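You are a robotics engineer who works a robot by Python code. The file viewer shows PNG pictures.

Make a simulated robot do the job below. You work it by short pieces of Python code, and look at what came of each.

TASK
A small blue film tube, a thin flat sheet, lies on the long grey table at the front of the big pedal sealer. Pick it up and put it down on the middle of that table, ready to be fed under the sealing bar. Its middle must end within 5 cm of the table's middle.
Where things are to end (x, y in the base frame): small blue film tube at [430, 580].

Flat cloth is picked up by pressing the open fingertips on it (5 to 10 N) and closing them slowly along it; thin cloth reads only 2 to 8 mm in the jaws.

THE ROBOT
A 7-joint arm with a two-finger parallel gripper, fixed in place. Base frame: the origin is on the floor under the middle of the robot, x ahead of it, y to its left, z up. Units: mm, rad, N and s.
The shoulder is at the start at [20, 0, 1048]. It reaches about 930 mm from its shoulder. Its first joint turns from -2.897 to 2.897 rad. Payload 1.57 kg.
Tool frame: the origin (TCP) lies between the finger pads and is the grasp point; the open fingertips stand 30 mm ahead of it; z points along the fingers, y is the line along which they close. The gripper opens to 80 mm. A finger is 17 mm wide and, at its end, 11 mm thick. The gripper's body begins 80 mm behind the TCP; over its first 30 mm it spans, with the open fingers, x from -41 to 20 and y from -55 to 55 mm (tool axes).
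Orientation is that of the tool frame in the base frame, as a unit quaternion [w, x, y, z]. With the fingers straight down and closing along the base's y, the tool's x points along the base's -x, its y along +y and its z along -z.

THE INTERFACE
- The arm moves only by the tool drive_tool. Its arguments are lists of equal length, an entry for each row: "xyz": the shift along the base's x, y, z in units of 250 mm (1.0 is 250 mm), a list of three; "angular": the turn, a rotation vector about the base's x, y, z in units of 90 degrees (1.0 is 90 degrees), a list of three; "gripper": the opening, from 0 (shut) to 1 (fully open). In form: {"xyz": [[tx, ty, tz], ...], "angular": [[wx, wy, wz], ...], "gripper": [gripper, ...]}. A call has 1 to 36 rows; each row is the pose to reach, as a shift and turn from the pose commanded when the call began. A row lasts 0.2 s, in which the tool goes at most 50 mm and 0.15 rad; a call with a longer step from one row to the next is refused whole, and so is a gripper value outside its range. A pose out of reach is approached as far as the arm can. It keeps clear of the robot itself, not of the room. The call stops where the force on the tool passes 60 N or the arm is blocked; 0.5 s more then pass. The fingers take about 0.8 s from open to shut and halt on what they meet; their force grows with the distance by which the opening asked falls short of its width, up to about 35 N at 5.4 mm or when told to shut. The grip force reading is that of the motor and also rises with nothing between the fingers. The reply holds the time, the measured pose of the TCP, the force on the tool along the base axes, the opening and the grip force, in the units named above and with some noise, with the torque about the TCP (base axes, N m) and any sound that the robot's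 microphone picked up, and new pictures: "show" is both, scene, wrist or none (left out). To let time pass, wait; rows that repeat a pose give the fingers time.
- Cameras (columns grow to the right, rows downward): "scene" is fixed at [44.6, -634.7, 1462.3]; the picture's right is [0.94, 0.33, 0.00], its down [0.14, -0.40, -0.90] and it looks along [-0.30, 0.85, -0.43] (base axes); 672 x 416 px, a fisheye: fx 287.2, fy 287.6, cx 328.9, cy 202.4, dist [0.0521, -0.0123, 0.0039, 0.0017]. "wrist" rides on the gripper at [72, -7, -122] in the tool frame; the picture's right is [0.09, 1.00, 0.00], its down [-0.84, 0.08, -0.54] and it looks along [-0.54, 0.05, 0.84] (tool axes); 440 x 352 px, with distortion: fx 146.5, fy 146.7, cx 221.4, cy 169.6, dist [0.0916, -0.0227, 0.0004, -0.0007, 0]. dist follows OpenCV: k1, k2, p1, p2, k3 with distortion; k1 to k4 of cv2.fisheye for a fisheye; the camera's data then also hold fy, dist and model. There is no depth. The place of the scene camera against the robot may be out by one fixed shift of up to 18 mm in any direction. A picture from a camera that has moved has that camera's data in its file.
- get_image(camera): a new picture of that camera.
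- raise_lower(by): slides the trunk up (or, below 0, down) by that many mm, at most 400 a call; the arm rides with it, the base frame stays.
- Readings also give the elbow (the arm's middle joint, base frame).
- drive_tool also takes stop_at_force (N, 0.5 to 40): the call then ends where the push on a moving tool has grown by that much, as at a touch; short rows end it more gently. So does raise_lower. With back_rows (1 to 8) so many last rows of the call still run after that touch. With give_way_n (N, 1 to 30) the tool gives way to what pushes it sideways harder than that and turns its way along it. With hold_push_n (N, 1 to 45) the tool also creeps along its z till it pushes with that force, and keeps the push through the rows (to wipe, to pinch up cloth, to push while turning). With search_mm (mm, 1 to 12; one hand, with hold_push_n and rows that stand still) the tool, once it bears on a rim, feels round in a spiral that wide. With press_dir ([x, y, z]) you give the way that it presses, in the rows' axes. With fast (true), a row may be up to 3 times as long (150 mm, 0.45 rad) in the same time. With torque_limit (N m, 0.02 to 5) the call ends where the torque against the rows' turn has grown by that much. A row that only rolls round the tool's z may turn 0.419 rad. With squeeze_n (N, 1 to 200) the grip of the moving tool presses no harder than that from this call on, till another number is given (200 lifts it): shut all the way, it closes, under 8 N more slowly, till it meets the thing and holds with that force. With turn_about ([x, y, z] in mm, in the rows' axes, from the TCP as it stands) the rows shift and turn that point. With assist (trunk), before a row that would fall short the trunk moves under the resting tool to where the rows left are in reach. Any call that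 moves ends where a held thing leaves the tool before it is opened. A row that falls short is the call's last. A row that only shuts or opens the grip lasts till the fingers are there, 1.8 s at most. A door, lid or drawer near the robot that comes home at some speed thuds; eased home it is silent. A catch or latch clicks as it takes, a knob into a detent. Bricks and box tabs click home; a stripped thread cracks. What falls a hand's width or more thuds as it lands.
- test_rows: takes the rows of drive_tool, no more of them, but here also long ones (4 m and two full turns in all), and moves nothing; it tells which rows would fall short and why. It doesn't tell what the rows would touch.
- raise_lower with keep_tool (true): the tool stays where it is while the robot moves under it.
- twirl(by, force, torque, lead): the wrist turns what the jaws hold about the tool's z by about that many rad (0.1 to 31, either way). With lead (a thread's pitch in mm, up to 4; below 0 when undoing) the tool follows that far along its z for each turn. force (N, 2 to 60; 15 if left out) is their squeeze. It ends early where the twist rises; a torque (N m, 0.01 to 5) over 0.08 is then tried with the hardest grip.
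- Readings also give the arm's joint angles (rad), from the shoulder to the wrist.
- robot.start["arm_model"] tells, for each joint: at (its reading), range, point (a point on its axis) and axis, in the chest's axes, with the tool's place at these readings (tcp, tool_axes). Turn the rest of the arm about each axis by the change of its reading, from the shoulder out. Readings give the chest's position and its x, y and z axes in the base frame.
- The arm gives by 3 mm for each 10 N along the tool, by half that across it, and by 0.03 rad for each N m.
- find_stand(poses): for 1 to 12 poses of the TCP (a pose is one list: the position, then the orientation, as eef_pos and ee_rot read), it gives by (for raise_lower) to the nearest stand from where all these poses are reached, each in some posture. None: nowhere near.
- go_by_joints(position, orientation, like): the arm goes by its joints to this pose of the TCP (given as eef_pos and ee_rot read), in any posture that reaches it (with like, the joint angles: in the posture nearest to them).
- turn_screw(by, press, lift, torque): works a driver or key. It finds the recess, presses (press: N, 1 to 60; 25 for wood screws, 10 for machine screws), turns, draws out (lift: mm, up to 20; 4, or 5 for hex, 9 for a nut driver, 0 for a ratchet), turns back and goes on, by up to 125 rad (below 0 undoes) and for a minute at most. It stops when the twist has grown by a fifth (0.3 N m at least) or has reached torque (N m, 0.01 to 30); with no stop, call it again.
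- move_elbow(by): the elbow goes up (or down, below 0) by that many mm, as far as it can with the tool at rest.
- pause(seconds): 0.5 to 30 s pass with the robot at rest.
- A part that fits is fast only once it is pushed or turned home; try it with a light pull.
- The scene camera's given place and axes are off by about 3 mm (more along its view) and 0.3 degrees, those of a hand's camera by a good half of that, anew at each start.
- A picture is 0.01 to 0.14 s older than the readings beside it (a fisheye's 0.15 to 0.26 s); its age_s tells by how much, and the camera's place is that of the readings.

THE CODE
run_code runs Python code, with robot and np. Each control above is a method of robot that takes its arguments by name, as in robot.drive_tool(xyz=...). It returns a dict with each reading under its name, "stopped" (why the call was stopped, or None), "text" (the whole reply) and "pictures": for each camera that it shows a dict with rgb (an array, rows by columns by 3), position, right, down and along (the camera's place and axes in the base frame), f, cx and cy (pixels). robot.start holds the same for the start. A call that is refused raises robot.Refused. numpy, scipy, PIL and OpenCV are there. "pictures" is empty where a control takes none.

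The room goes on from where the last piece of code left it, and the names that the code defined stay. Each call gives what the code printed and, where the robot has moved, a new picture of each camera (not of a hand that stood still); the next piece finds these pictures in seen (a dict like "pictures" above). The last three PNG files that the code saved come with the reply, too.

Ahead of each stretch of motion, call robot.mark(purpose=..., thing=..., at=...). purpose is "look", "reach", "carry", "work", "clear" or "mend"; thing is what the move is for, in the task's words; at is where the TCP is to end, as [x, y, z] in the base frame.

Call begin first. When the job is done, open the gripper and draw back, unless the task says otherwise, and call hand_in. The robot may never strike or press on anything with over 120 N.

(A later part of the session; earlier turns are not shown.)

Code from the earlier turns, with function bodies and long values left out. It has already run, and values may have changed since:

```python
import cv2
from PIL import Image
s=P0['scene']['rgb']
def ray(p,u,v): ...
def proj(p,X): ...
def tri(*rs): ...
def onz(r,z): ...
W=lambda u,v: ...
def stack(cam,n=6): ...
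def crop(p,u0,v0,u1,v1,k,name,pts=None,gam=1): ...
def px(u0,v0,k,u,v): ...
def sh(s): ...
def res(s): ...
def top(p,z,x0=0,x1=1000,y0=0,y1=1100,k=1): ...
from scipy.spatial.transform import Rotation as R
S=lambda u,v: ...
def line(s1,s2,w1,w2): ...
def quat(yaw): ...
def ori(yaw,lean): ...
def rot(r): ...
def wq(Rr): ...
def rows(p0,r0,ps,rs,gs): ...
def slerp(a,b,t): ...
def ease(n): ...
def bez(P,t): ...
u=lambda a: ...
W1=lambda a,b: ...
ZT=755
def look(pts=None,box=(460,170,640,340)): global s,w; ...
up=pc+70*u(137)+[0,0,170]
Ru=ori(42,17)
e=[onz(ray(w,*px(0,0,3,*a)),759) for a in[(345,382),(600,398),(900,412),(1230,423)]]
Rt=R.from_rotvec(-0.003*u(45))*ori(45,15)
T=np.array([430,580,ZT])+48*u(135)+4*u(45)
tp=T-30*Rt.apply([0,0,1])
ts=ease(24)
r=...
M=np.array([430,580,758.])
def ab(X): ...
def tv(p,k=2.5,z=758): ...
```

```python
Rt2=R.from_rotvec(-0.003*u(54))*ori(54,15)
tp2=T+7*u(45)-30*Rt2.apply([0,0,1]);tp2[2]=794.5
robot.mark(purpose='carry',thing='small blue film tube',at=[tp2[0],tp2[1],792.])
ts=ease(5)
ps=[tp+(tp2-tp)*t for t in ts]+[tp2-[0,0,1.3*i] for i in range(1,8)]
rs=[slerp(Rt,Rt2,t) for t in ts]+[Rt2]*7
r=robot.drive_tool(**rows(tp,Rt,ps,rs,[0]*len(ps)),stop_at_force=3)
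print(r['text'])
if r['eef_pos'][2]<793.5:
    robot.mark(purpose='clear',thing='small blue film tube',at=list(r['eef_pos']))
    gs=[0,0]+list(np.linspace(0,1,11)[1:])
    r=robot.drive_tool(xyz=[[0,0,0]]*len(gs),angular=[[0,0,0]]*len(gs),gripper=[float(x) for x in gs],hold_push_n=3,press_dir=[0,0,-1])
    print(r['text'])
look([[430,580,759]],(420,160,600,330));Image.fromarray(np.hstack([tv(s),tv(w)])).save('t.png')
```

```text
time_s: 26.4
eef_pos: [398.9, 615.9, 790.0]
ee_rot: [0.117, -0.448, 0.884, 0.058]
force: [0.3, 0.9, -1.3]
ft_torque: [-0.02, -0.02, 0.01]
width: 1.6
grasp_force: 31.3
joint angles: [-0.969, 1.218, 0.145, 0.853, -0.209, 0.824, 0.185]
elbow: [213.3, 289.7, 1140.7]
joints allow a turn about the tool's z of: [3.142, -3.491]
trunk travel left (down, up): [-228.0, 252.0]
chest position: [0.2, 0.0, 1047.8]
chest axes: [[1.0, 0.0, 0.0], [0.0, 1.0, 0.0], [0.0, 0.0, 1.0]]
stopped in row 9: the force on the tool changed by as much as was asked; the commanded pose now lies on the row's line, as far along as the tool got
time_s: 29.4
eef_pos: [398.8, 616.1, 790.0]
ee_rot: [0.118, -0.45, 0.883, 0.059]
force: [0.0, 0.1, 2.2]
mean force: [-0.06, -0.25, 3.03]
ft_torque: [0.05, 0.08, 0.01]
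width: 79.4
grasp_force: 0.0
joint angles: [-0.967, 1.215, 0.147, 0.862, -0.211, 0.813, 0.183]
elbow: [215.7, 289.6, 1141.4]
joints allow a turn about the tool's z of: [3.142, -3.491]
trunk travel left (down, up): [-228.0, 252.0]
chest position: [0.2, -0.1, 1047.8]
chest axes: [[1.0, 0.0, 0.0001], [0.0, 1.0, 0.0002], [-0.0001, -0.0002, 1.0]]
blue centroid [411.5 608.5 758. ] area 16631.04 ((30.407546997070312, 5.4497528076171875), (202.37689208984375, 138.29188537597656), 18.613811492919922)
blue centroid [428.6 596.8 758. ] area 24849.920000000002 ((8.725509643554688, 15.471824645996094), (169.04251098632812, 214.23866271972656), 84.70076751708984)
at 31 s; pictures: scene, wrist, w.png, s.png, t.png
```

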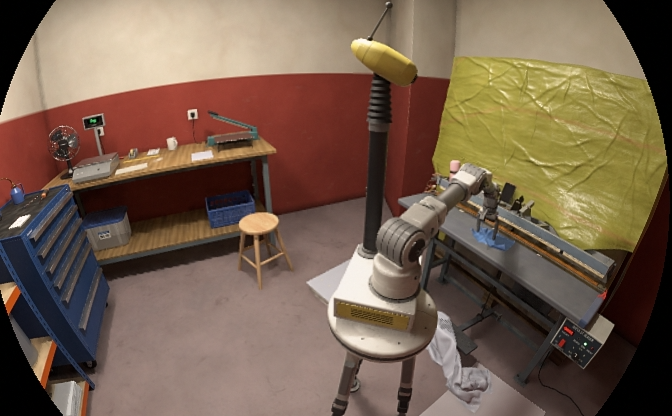

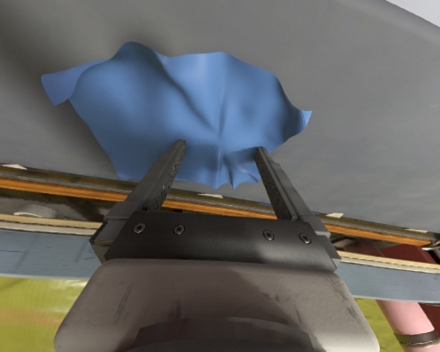

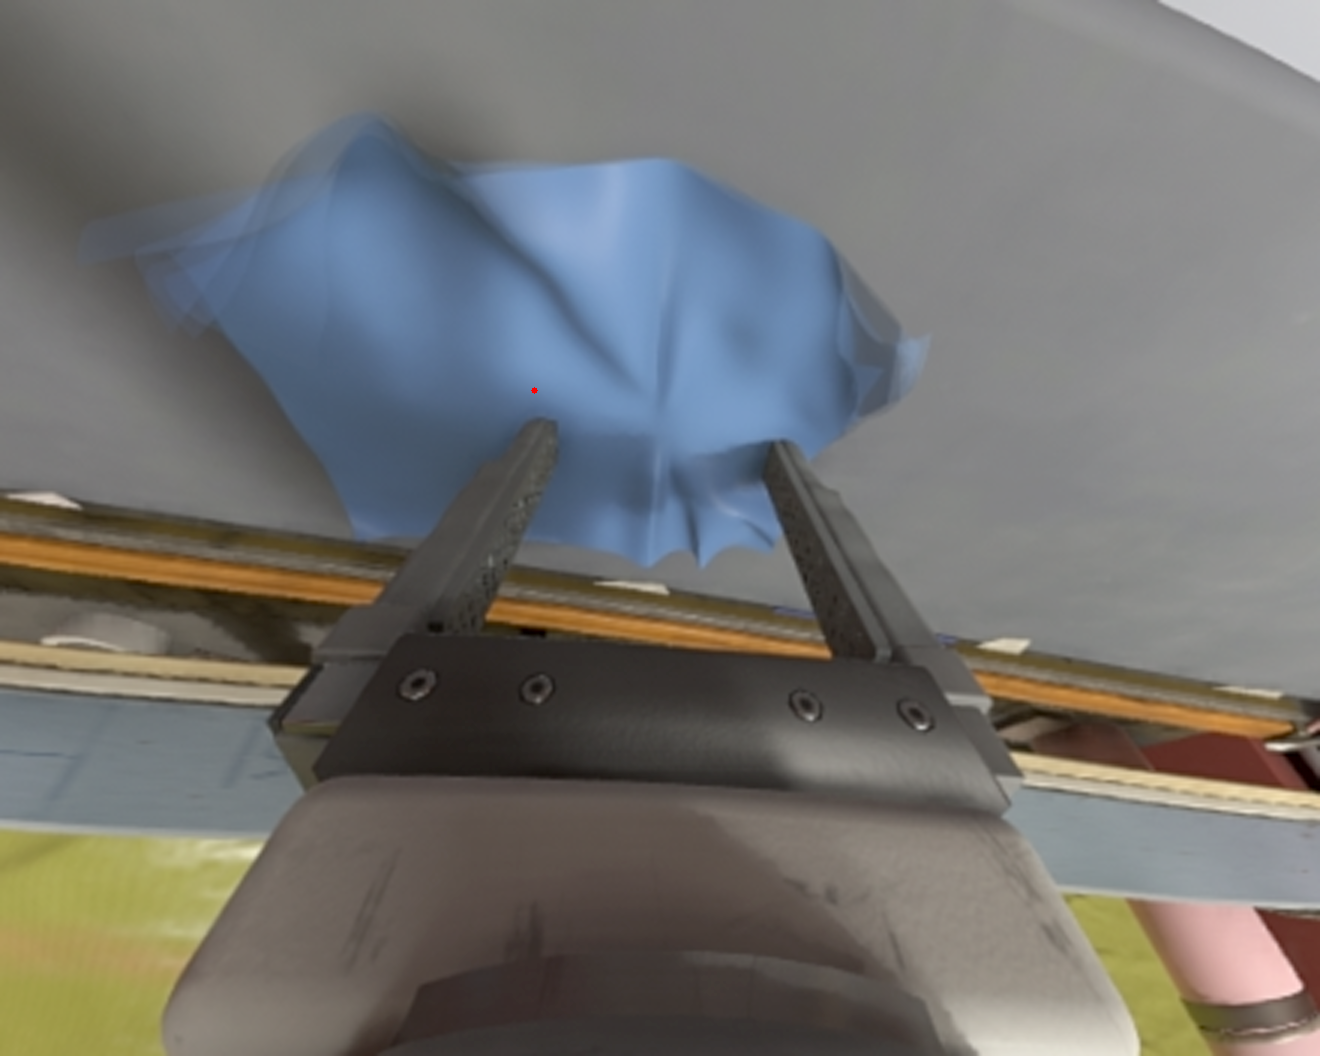

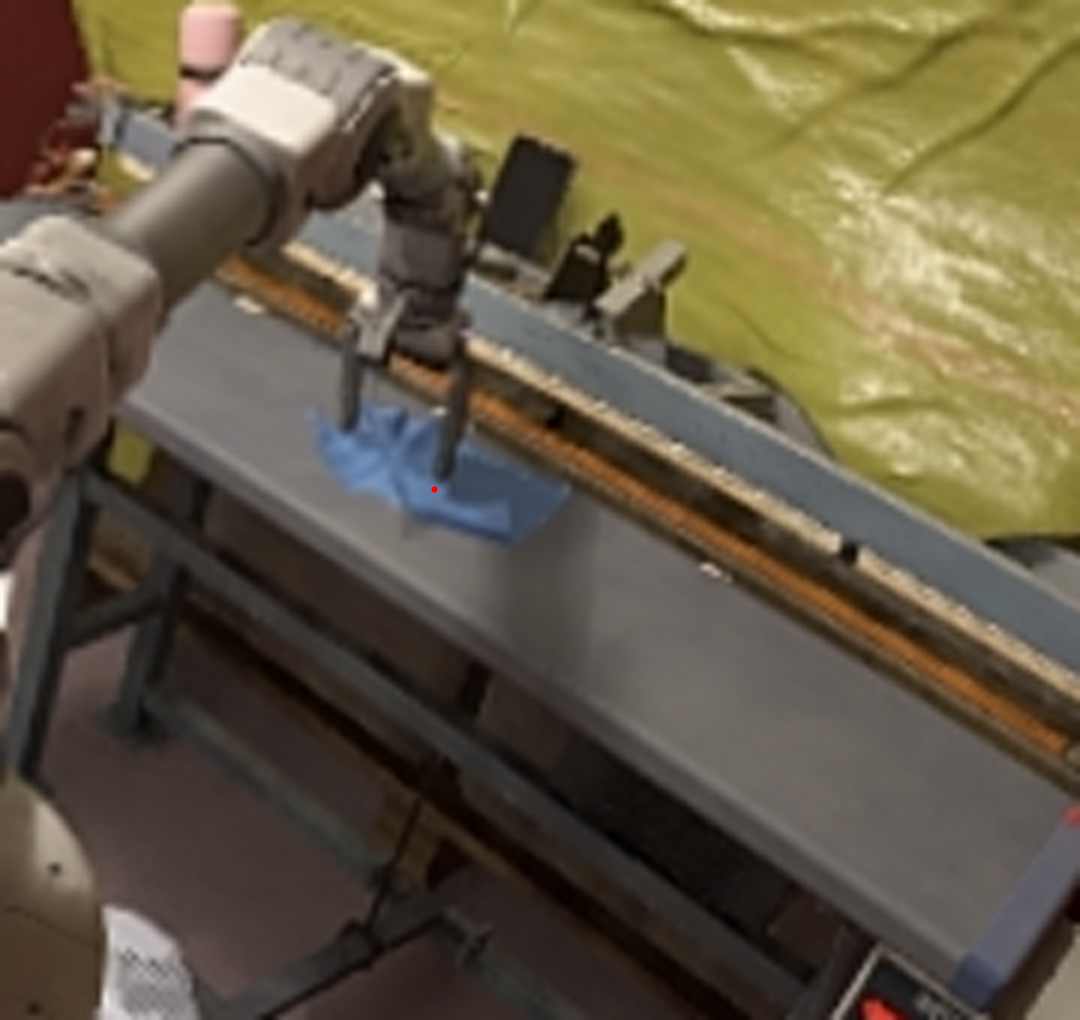

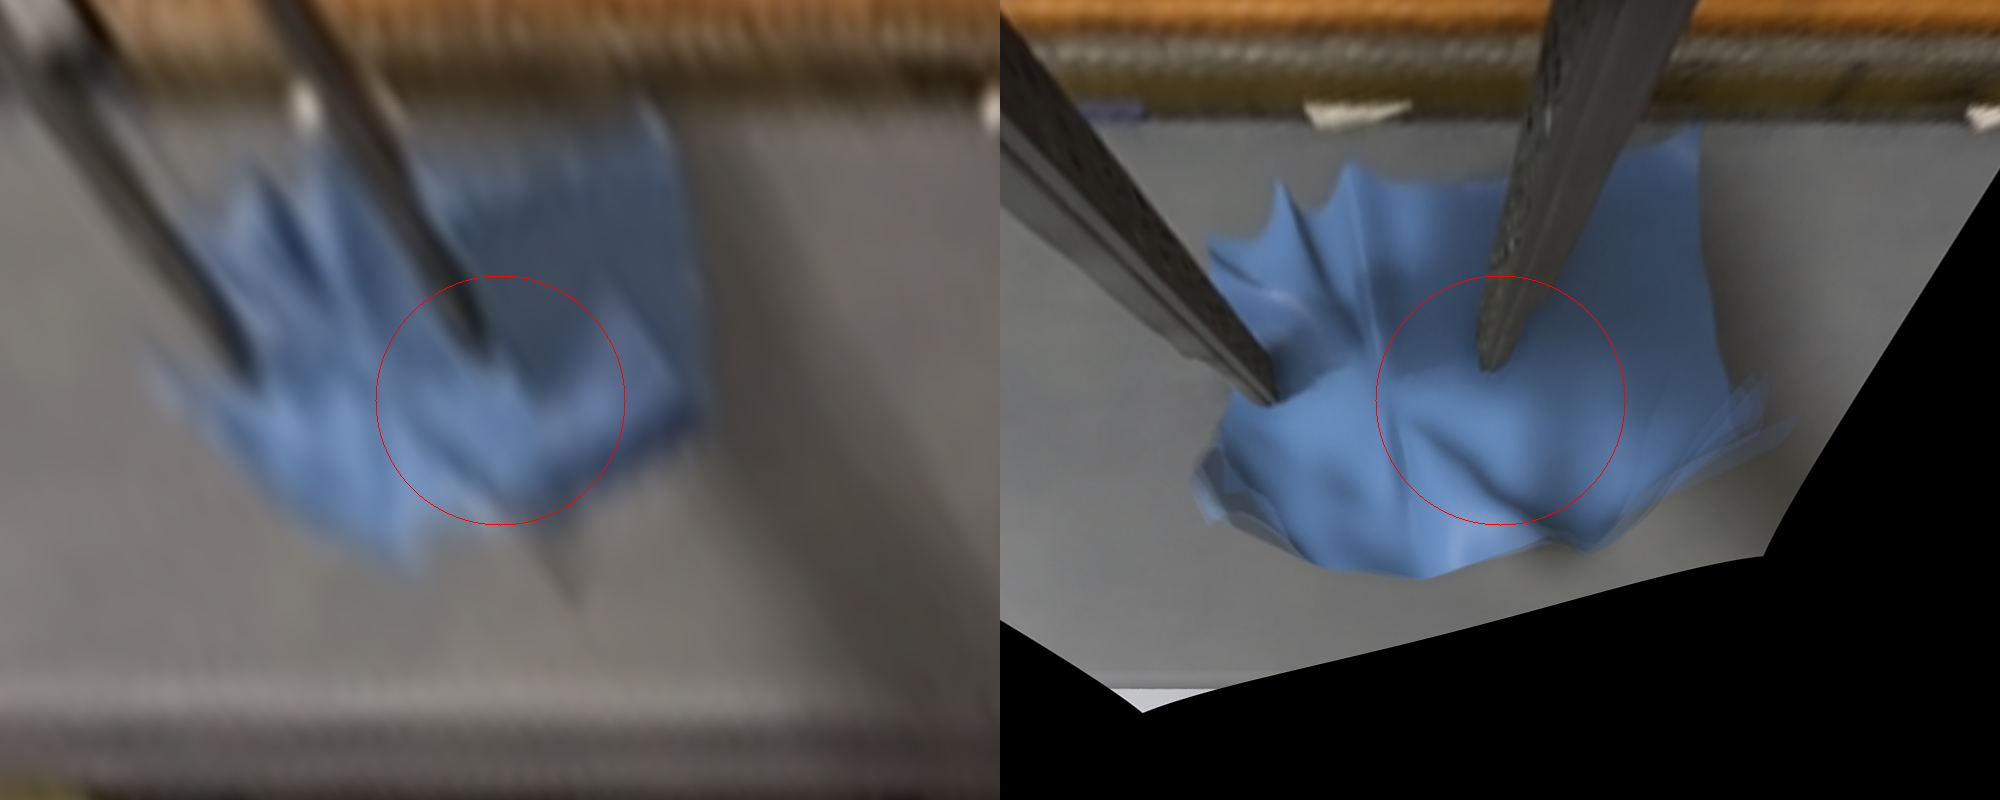

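```python
r=robot.pause(seconds=1.0);print(r['text'])
look([[430,580,759]],(420,160,600,330));Image.fromarray(np.hstack([tv(s),tv(w)])).save('t.png')
```

```text
time_s: 34.0
eef_pos: [398.8, 616.1, 790.0]
ee_rot: [0.118, -0.45, 0.883, 0.059]
force: [-0.1, -0.8, 2.8]
mean force: [0.48, -0.17, 2.24]
ft_torque: [0.03, 0.06, 0.0]
width: 79.4
grasp_force: 0.2
joint angles: [-0.967, 1.215, 0.145, 0.86, -0.211, 0.813, 0.183]
elbow: [215.7, 289.6, 1141.4]
trunk travel left (down, up): [-228.0, 252.0]
chest position: [0.1, -0.1, 1047.8]
chest axes: [[1.0, 0.0, 0.0001], [0.0, 1.0, 0.0002], [-0.0001, -0.0002, 1.0]]
blue centroid [424.  606.3 758. ] area 20881.44 ((22.526397705078125, 13.893058776855469), (155.23641967773438, 199.40489196777344), 86.86111450195312)
blue centroid [428.2 595.8 758. ] area 25224.96 ((8.02557373046875, 20.33631134033203), (170.6446990966797, 224.9932098388672), 76.6512680053711)
at 34 s; pictures: scene, wrist, w.png, s.png, t.png
```

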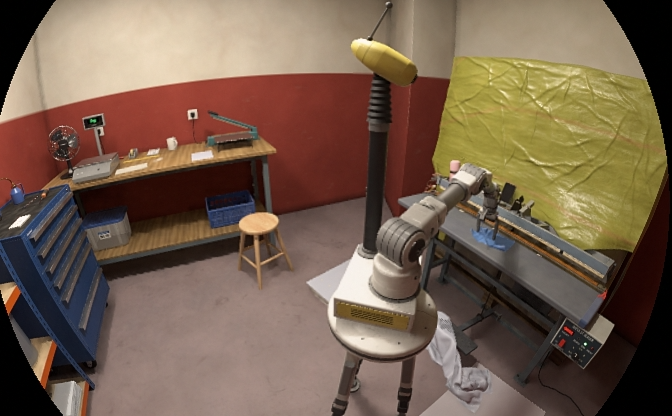

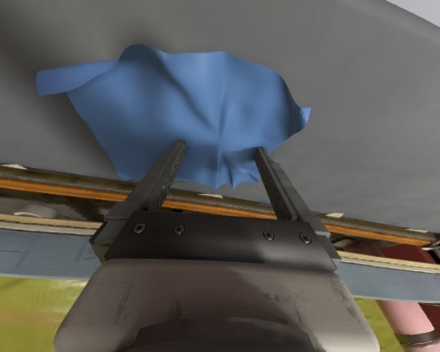

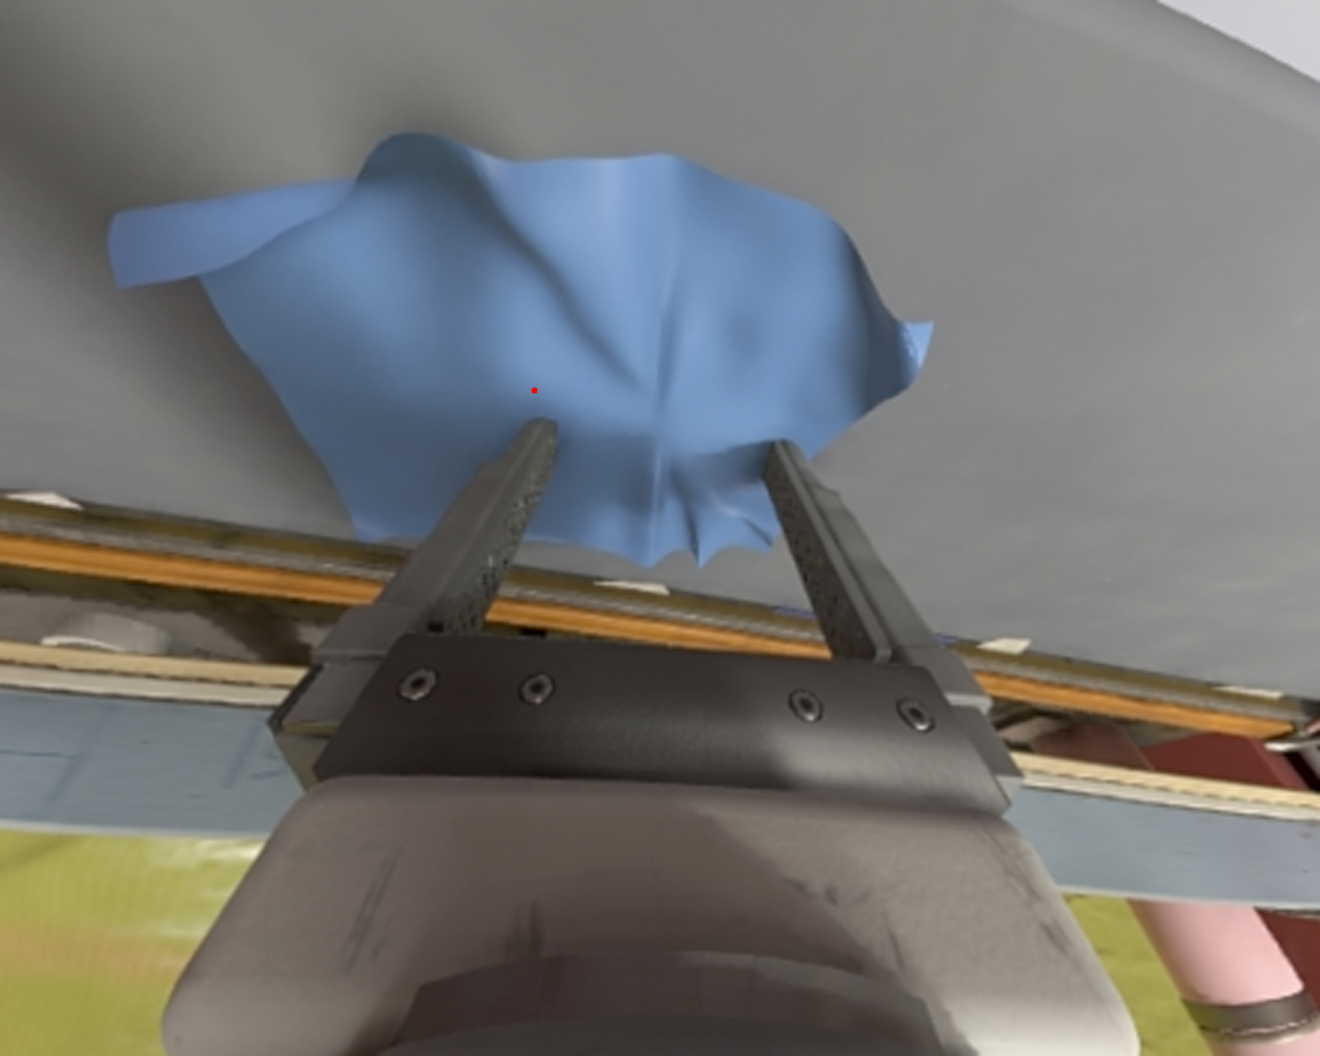

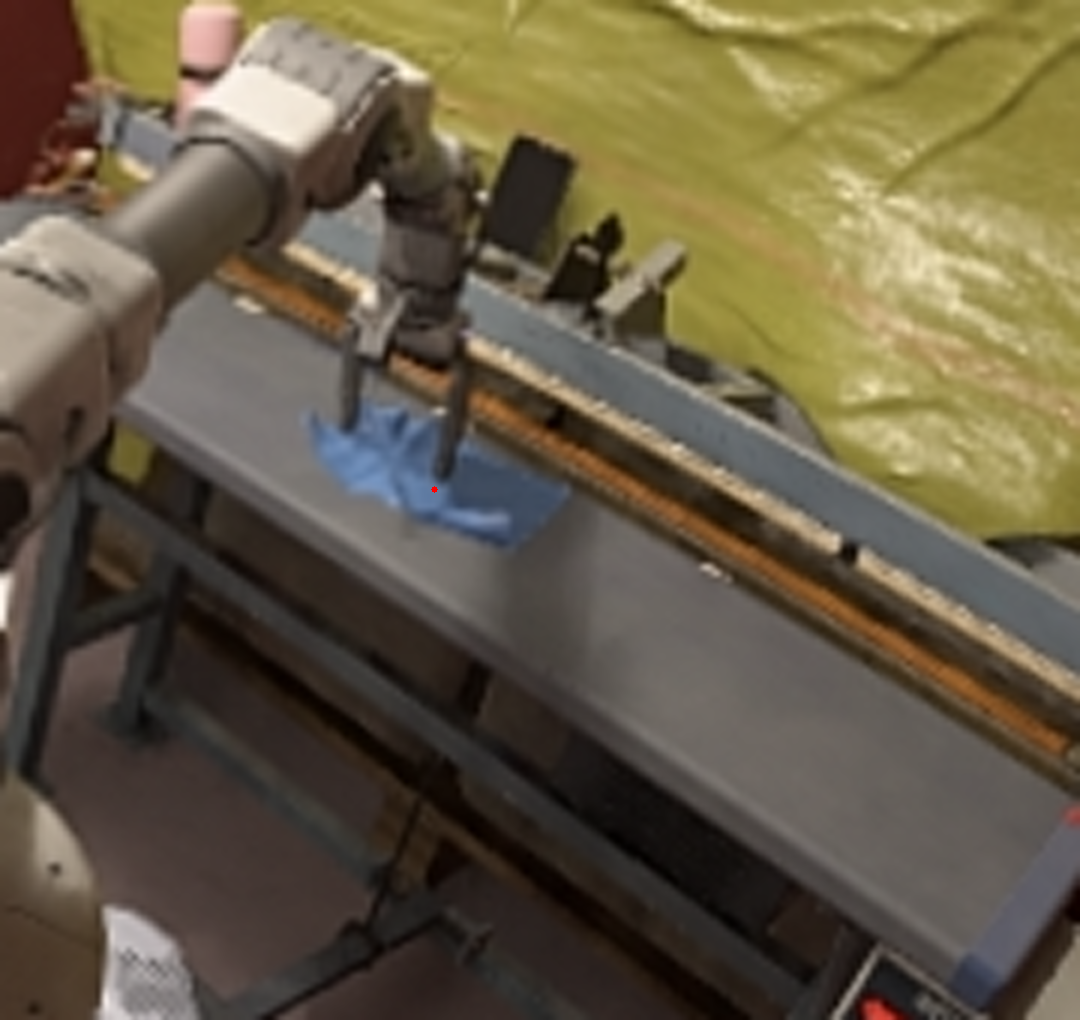

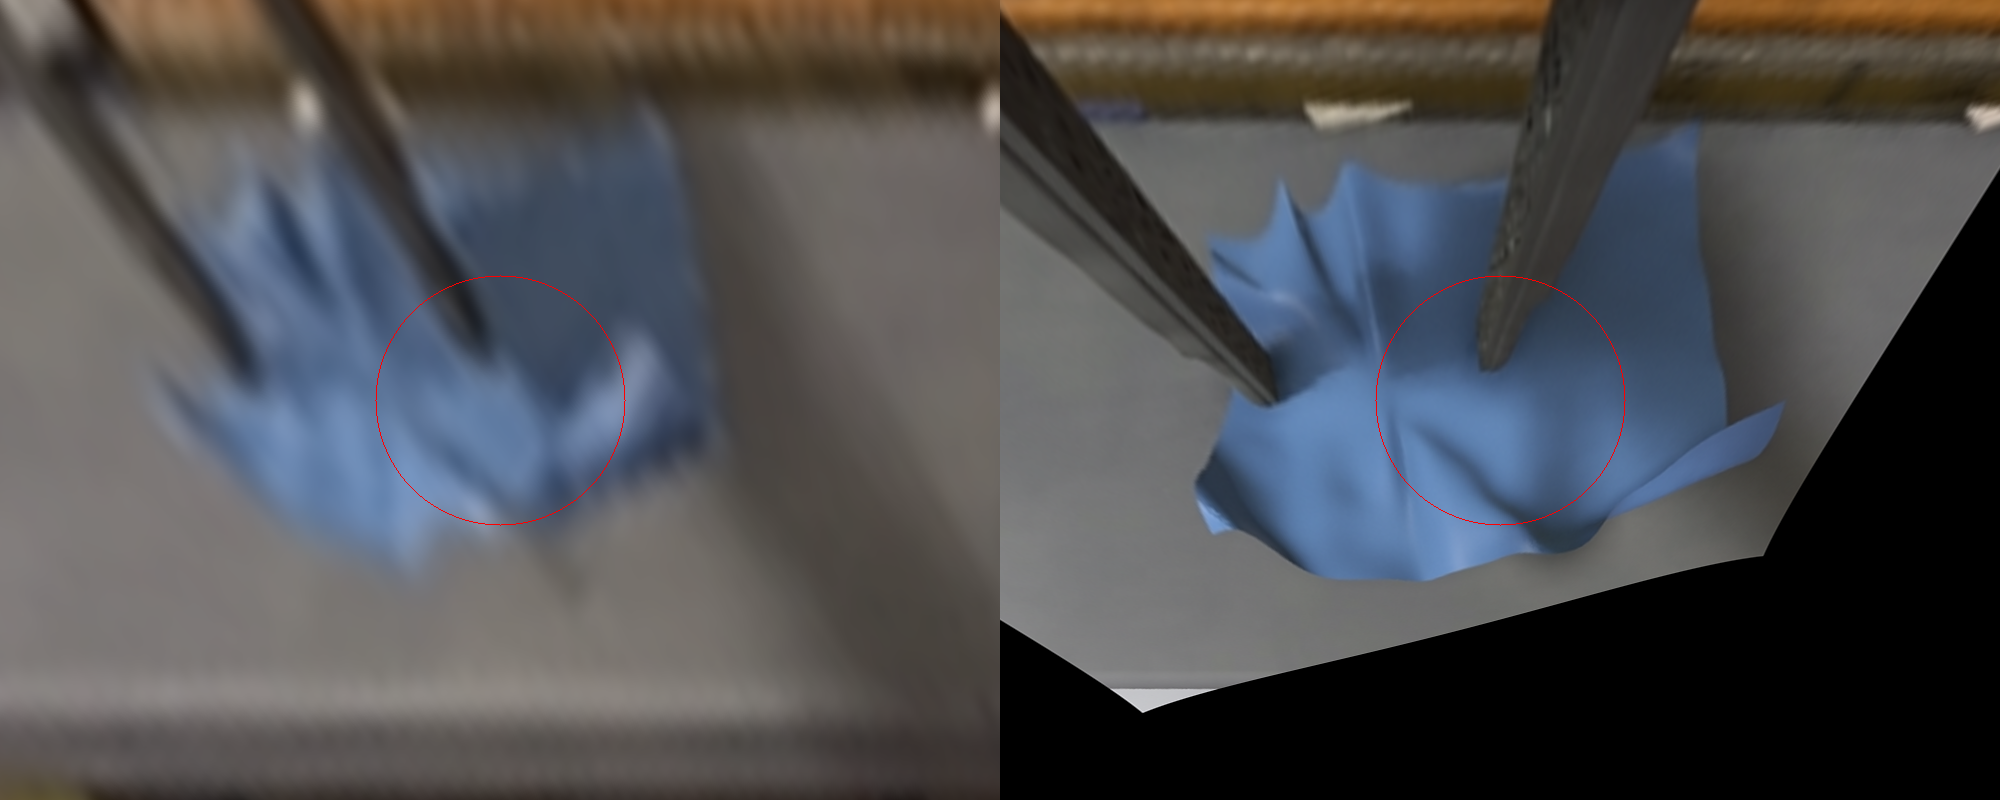

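```python
pc=np.array(r['eef_pos'])-[0,0,1]
out=pc+[0,0,130]-25*u(45)
robot.mark(purpose='clear',thing='small blue film tube',at=out.tolist())
ts=ease(10)
r=robot.drive_tool(**rows(pc,Rt2,[bez([pc,pc+[0,0,50],out],t) for t in ts],[Rt2]*len(ts),[1]*len(ts)))
print(r['text'])
import time;time.sleep(1.2)
look([[430,580,759]],(420,160,600,330));Image.fromarray(np.hstack([tv(s),tv(w)])).save('t.png')
```

```text
time_s: 36.5
eef_pos: [379.2, 598.3, 920.2]
ee_rot: [0.118, -0.45, 0.883, 0.059]
force: [-0.1, -0.4, -0.7]
ft_torque: [0.03, -0.02, -0.01]
width: 79.5
grasp_force: 0.0
joint angles: [-0.965, 0.944, 0.157, 1.012, -0.195, 0.934, 0.192]
elbow: [191.6, 255.9, 1229.6]
joints allow a turn about the tool's z of: [3.142, -3.491]
trunk travel left (down, up): [-228.0, 252.0]
chest position: [0.2, 0.1, 1047.8]
chest axes: [[1.0, 0.0, 0.0], [0.0, 1.0, -0.0001], [0.0, 0.0001, 1.0]]
blue centroid [429.8 609.8 758. ] area 26418.879999999997 ((19.25293731689453, 17.288238525390625), (161.18536376953125, 204.71827697753906), 85.60128784179688)
blue centroid [430.8 595.9 758. ] area 28187.840000000004 ((8.3905029296875, 10.9910888671875), (161.96754455566406, 207.498779296875), 84.37669372558594)
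at 36 s; pictures: scene, wrist, w.png, s.png, t.png
```

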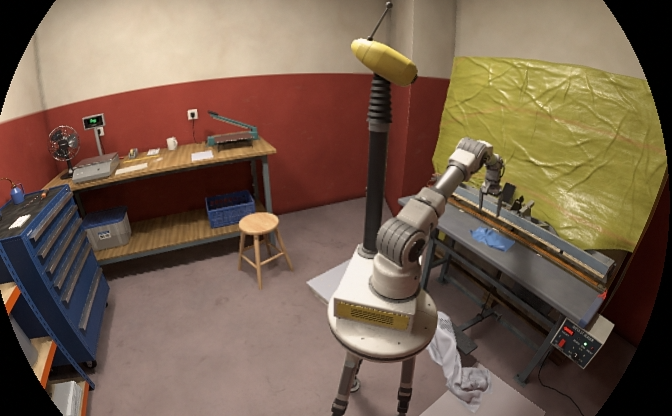

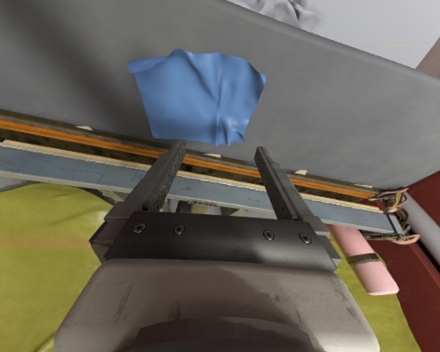

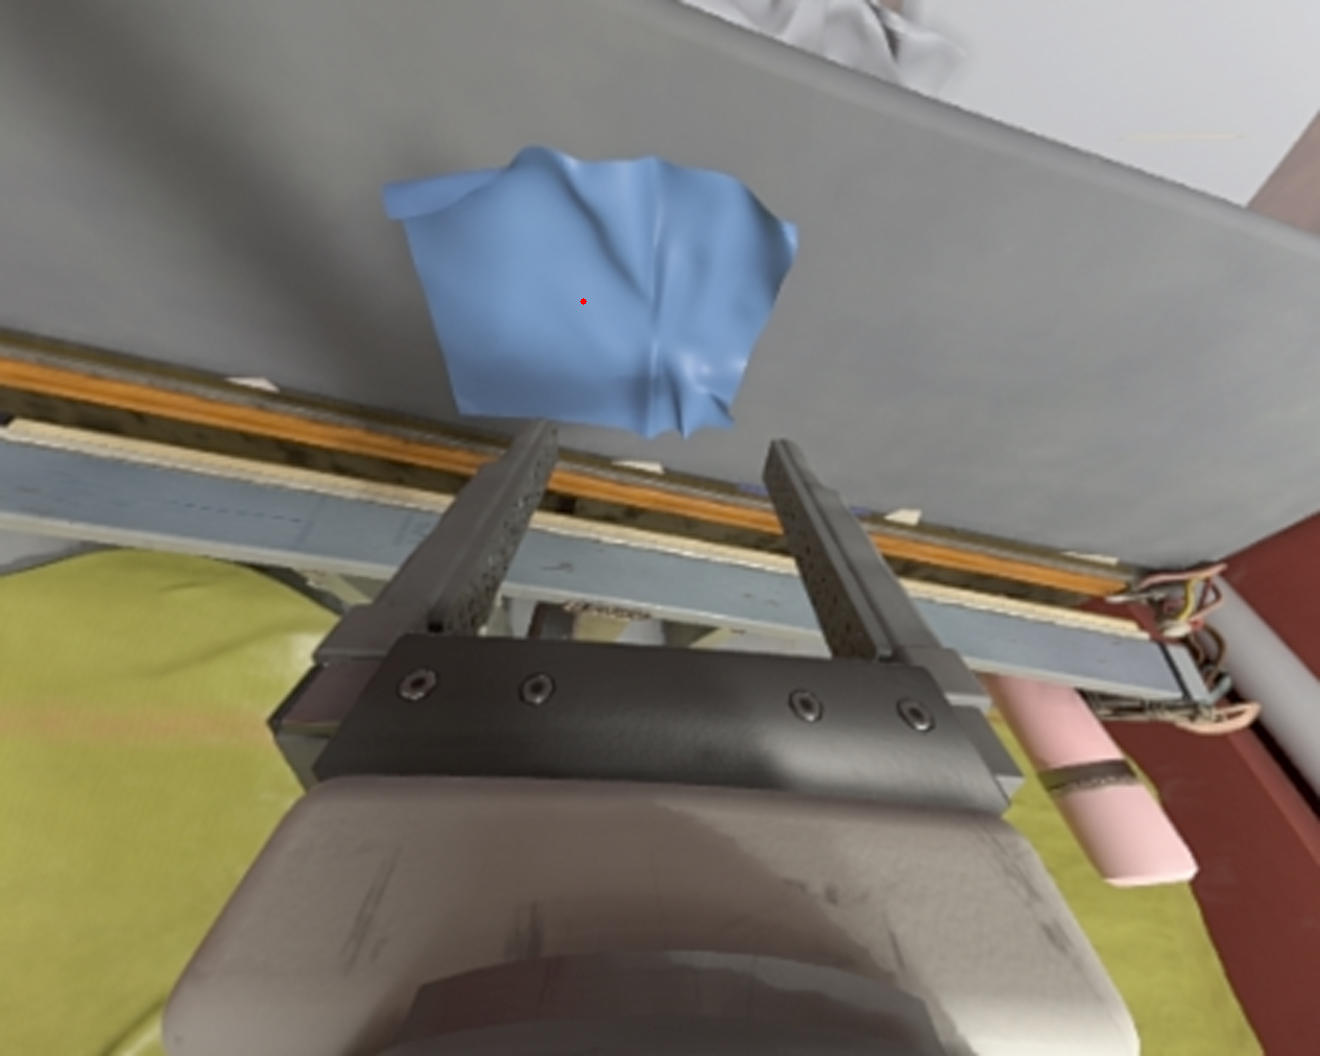

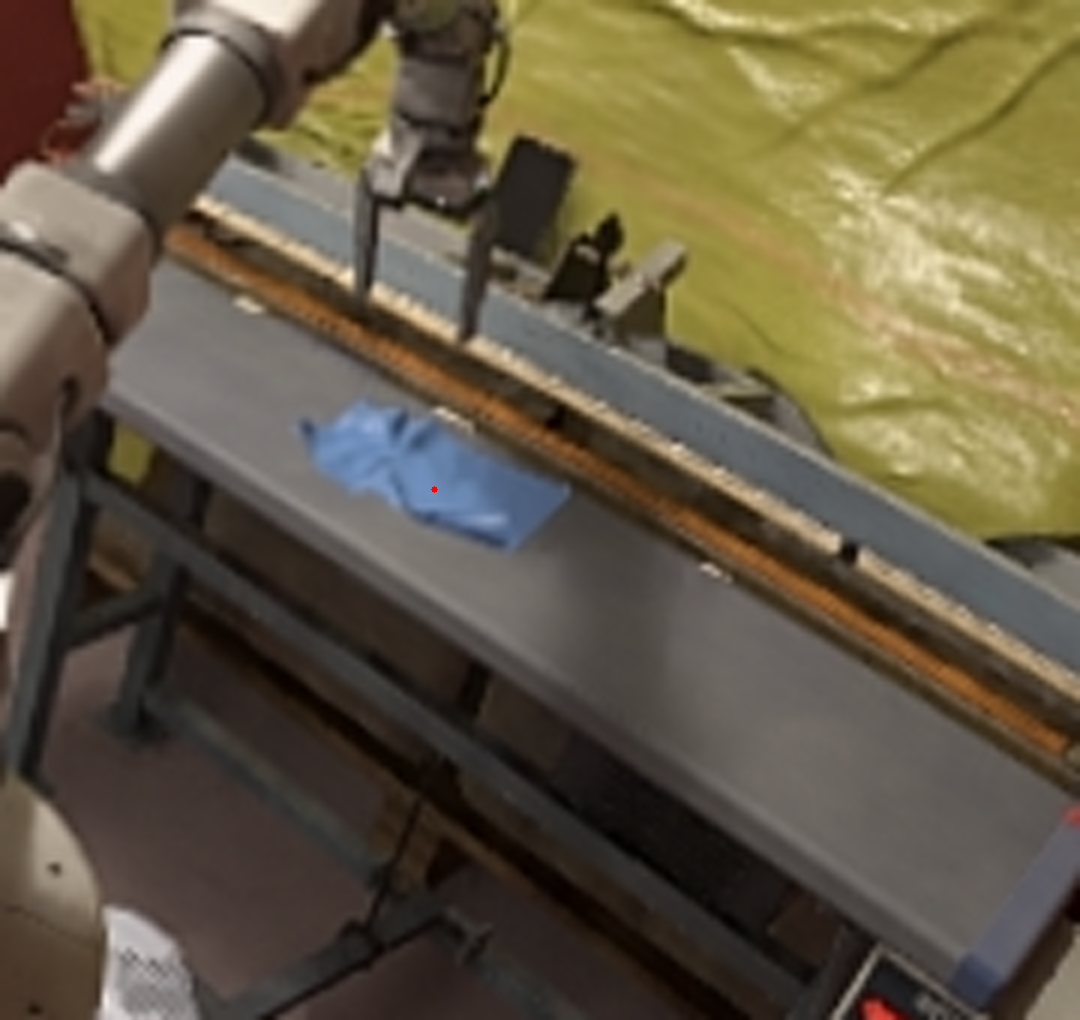

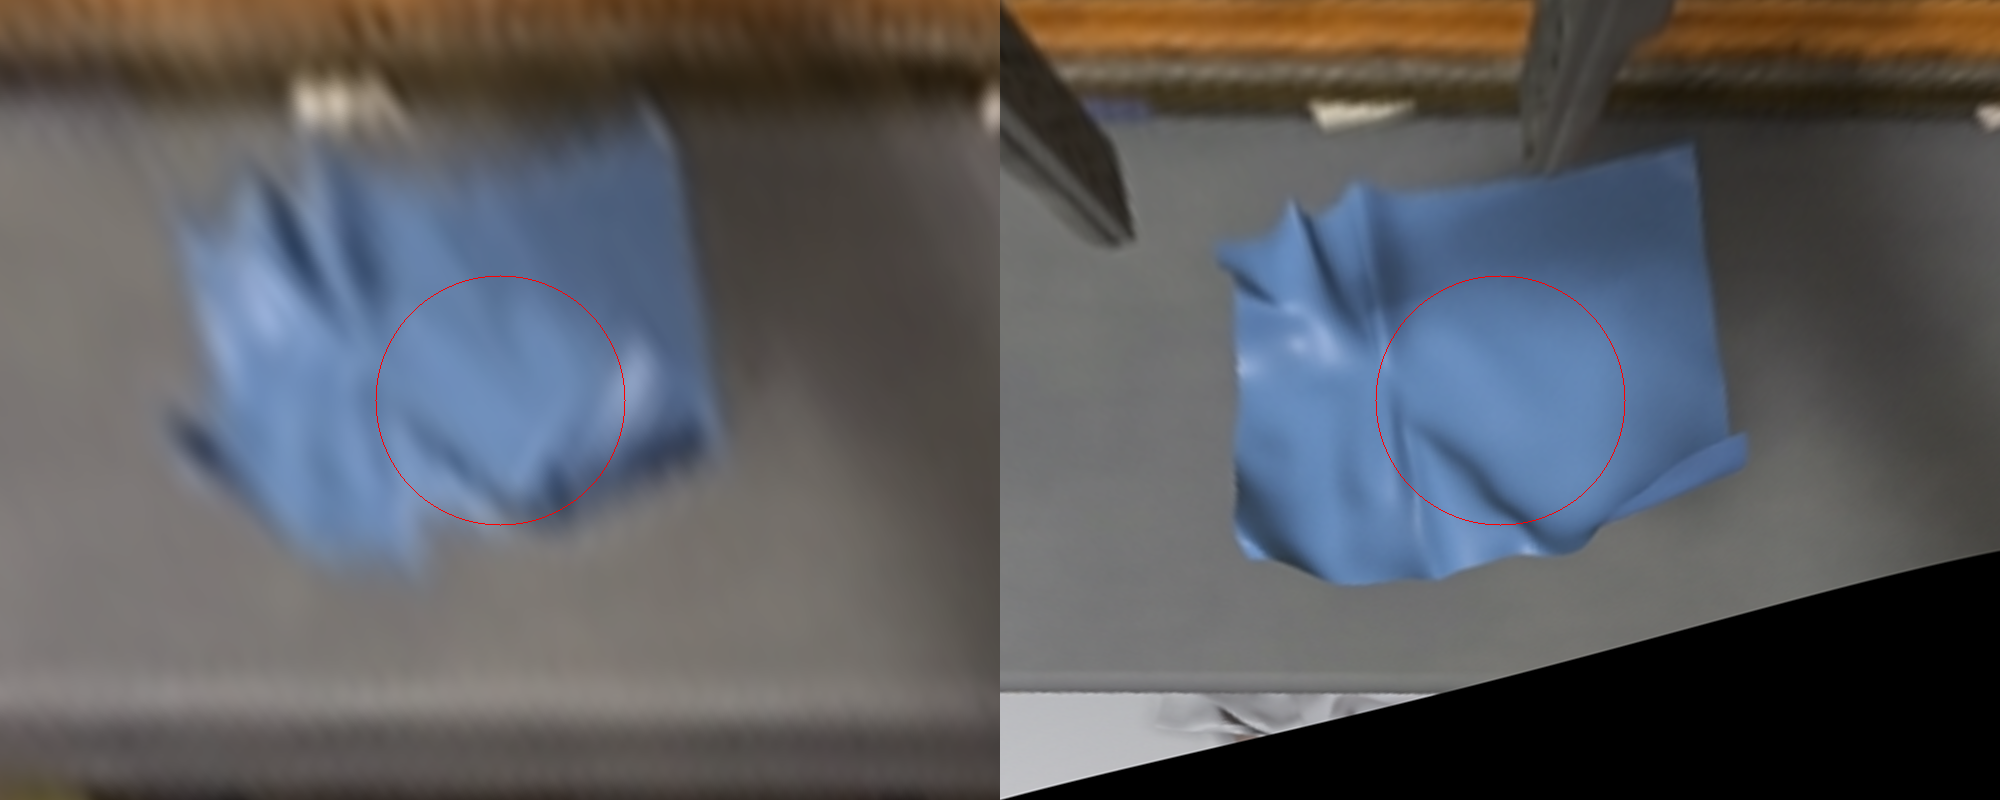

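```python
wa=w
r=robot.pause(seconds=3)
look(None,(420,160,600,330));Image.fromarray(np.hstack([tv(wa),tv(w)])).save('t.png')
crop(w,110,30,290,160,7,'w.png');crop(s,460,215,530,265,16,'s.png')
print(tri(ray(w,*px(0,0,3,388,217)),ray(s,*px(420,160,6,506,513))))
print(tri(ray(w,*px(0,0,3,797,228)),ray(s,*px(420,160,6,303,420))))
print(tri(ray(w,*px(0,0,3,459,413)),ray(s,*px(420,160,6,571,491))))
```

```text
blue centroid [430.8 595.9 758. ] area 28187.840000000004 ((8.3905029296875, 10.9910888671875), (161.96754455566406, 207.498779296875), 84.37669372558594)
blue centroid [430.8 595.9 758. ] area 28126.559999999998 ((8.38995361328125, 11.122451782226562), (161.68182373046875, 207.4154052734375), 84.39382934570312)
(array([467.3, 502.7, 791.9]), [1.4, 1.4])
(array([314.9, 594.9, 794.4]), [0.7, 0.7])
(array([548.5, 594.4, 767.3]), [0.3, 0.3])
at 39 s; pictures: scene, wrist, t.png, w.png, s.png
```

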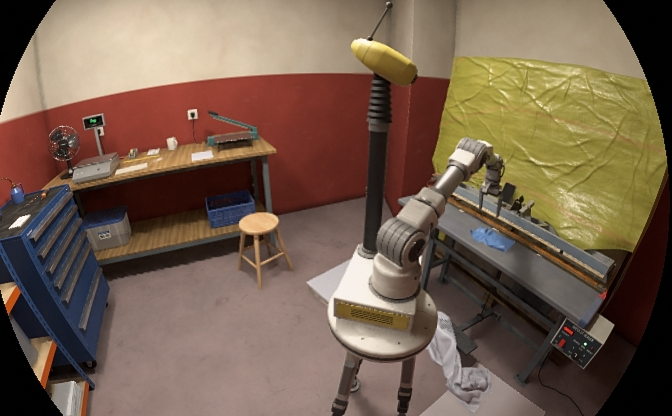

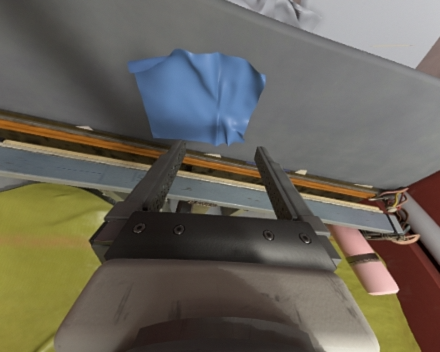

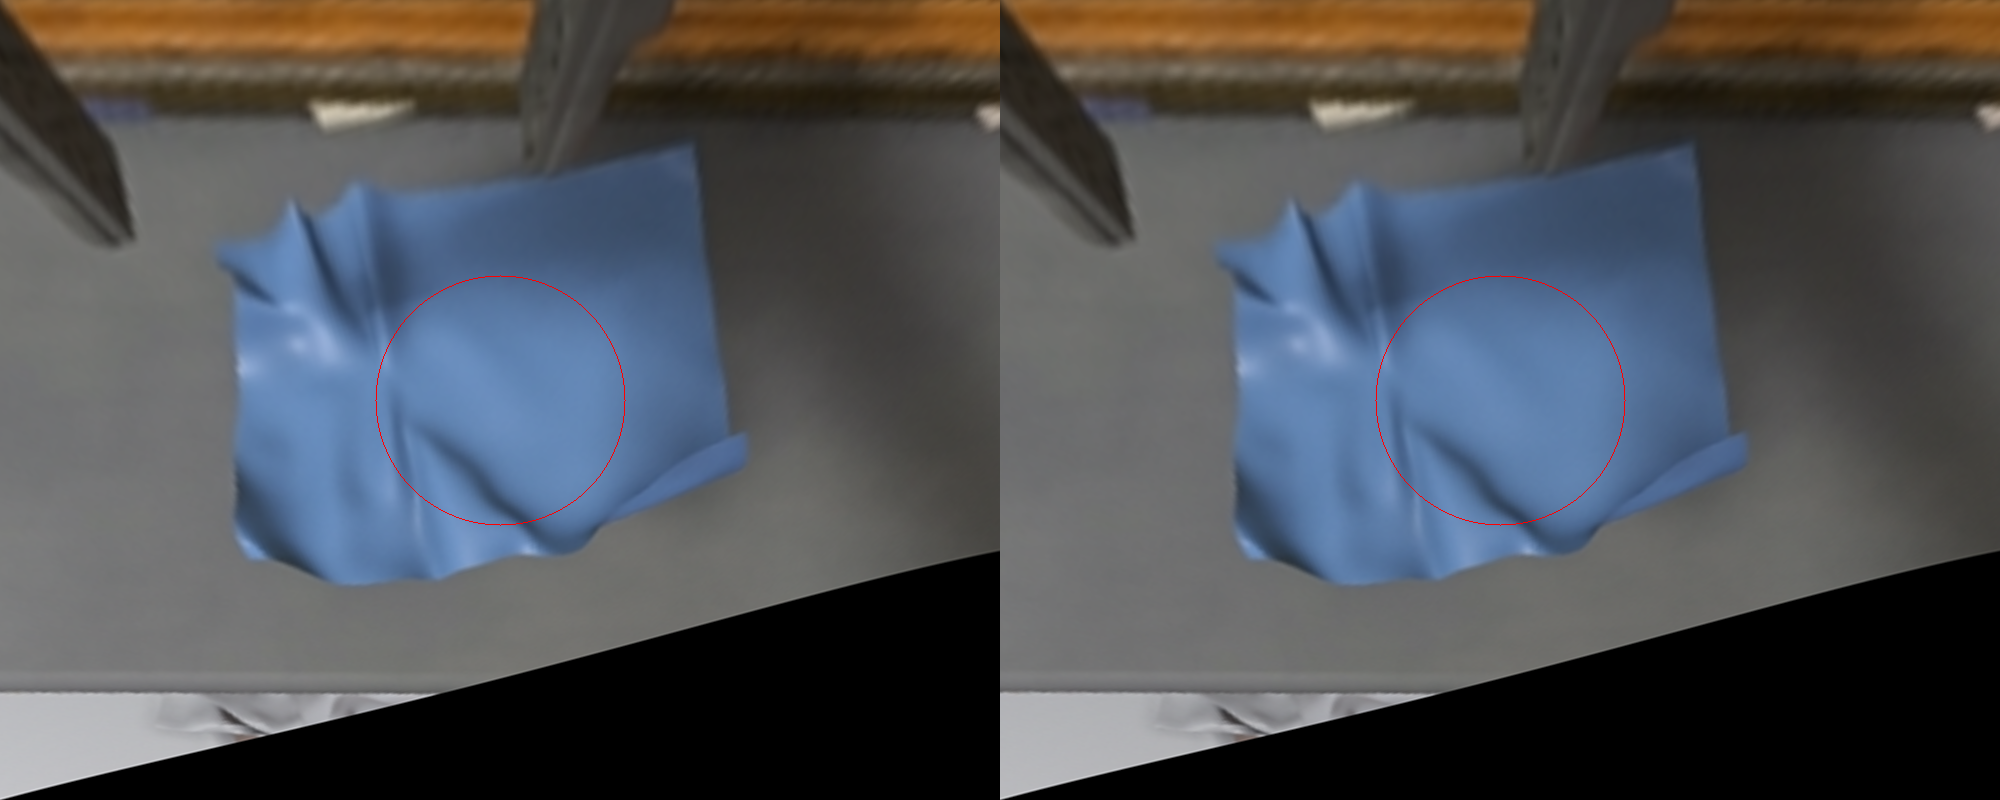

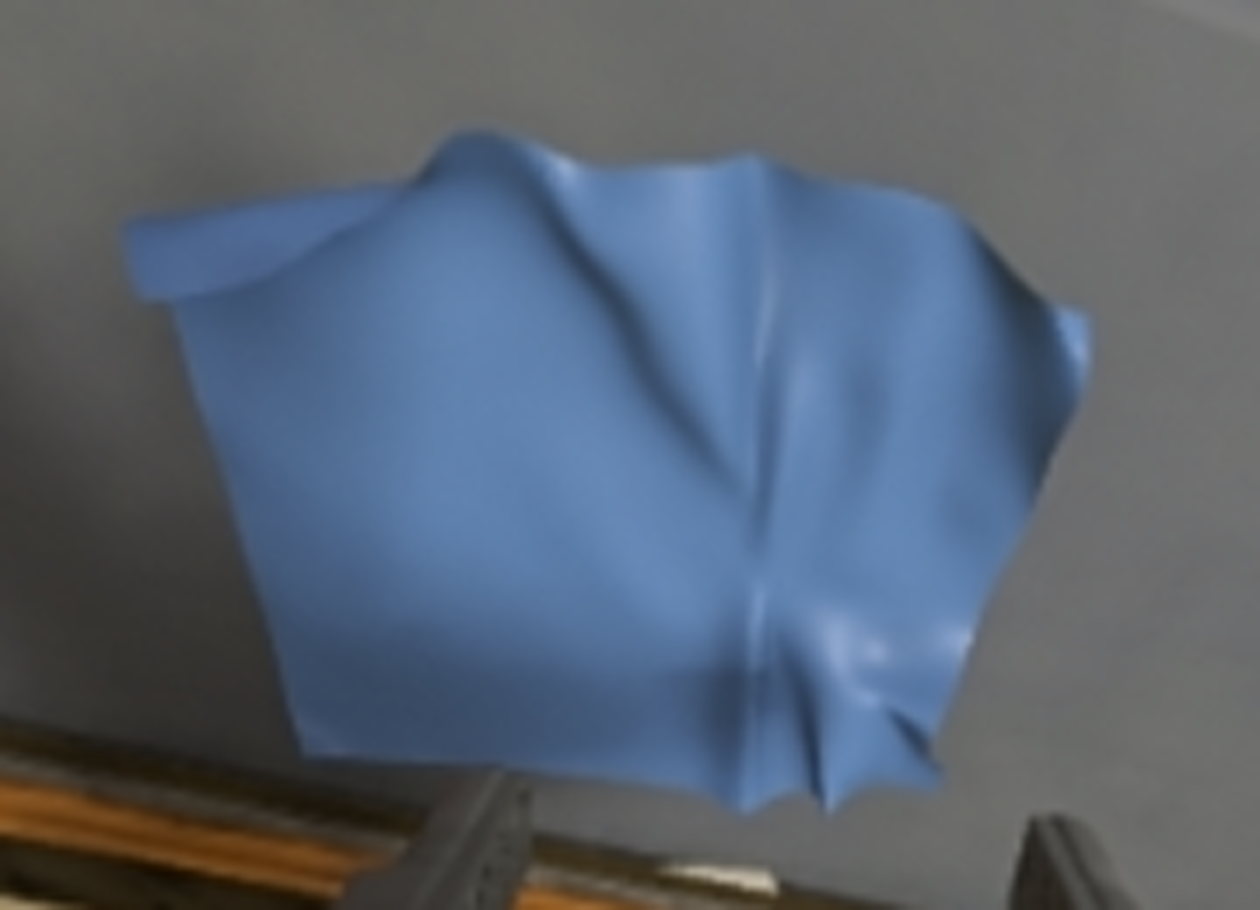

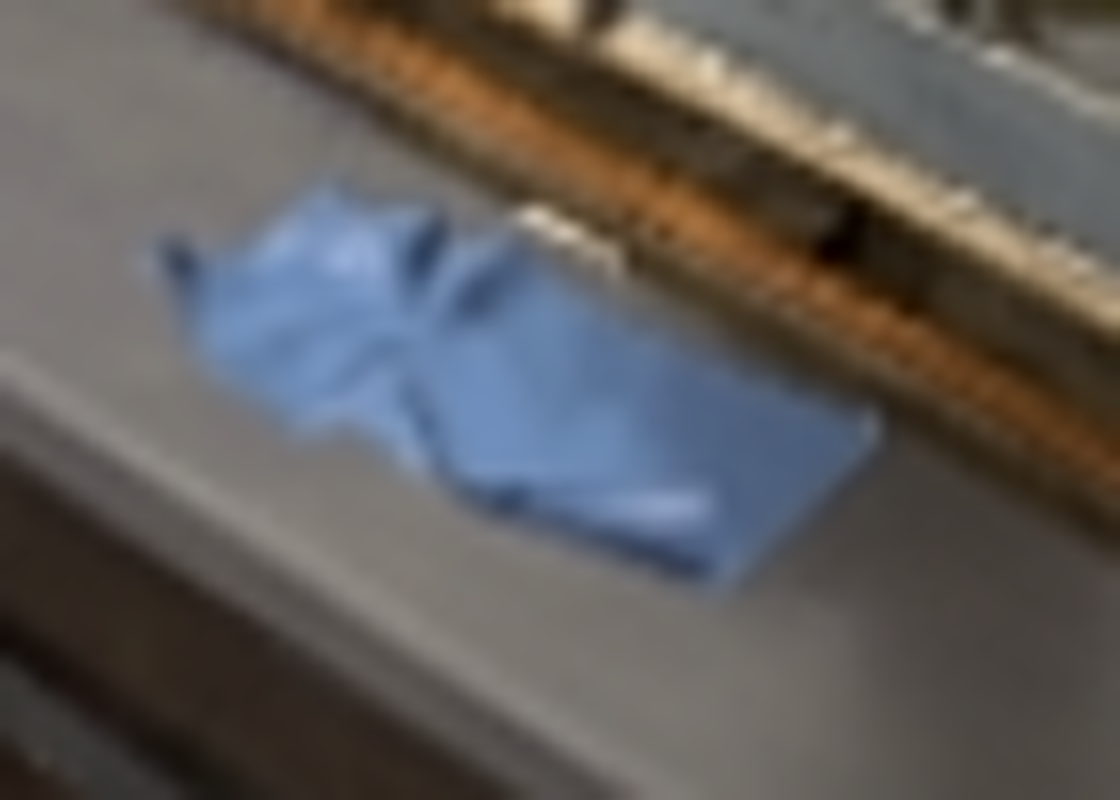

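Request:
hand_in()

```text
Handed in.
```

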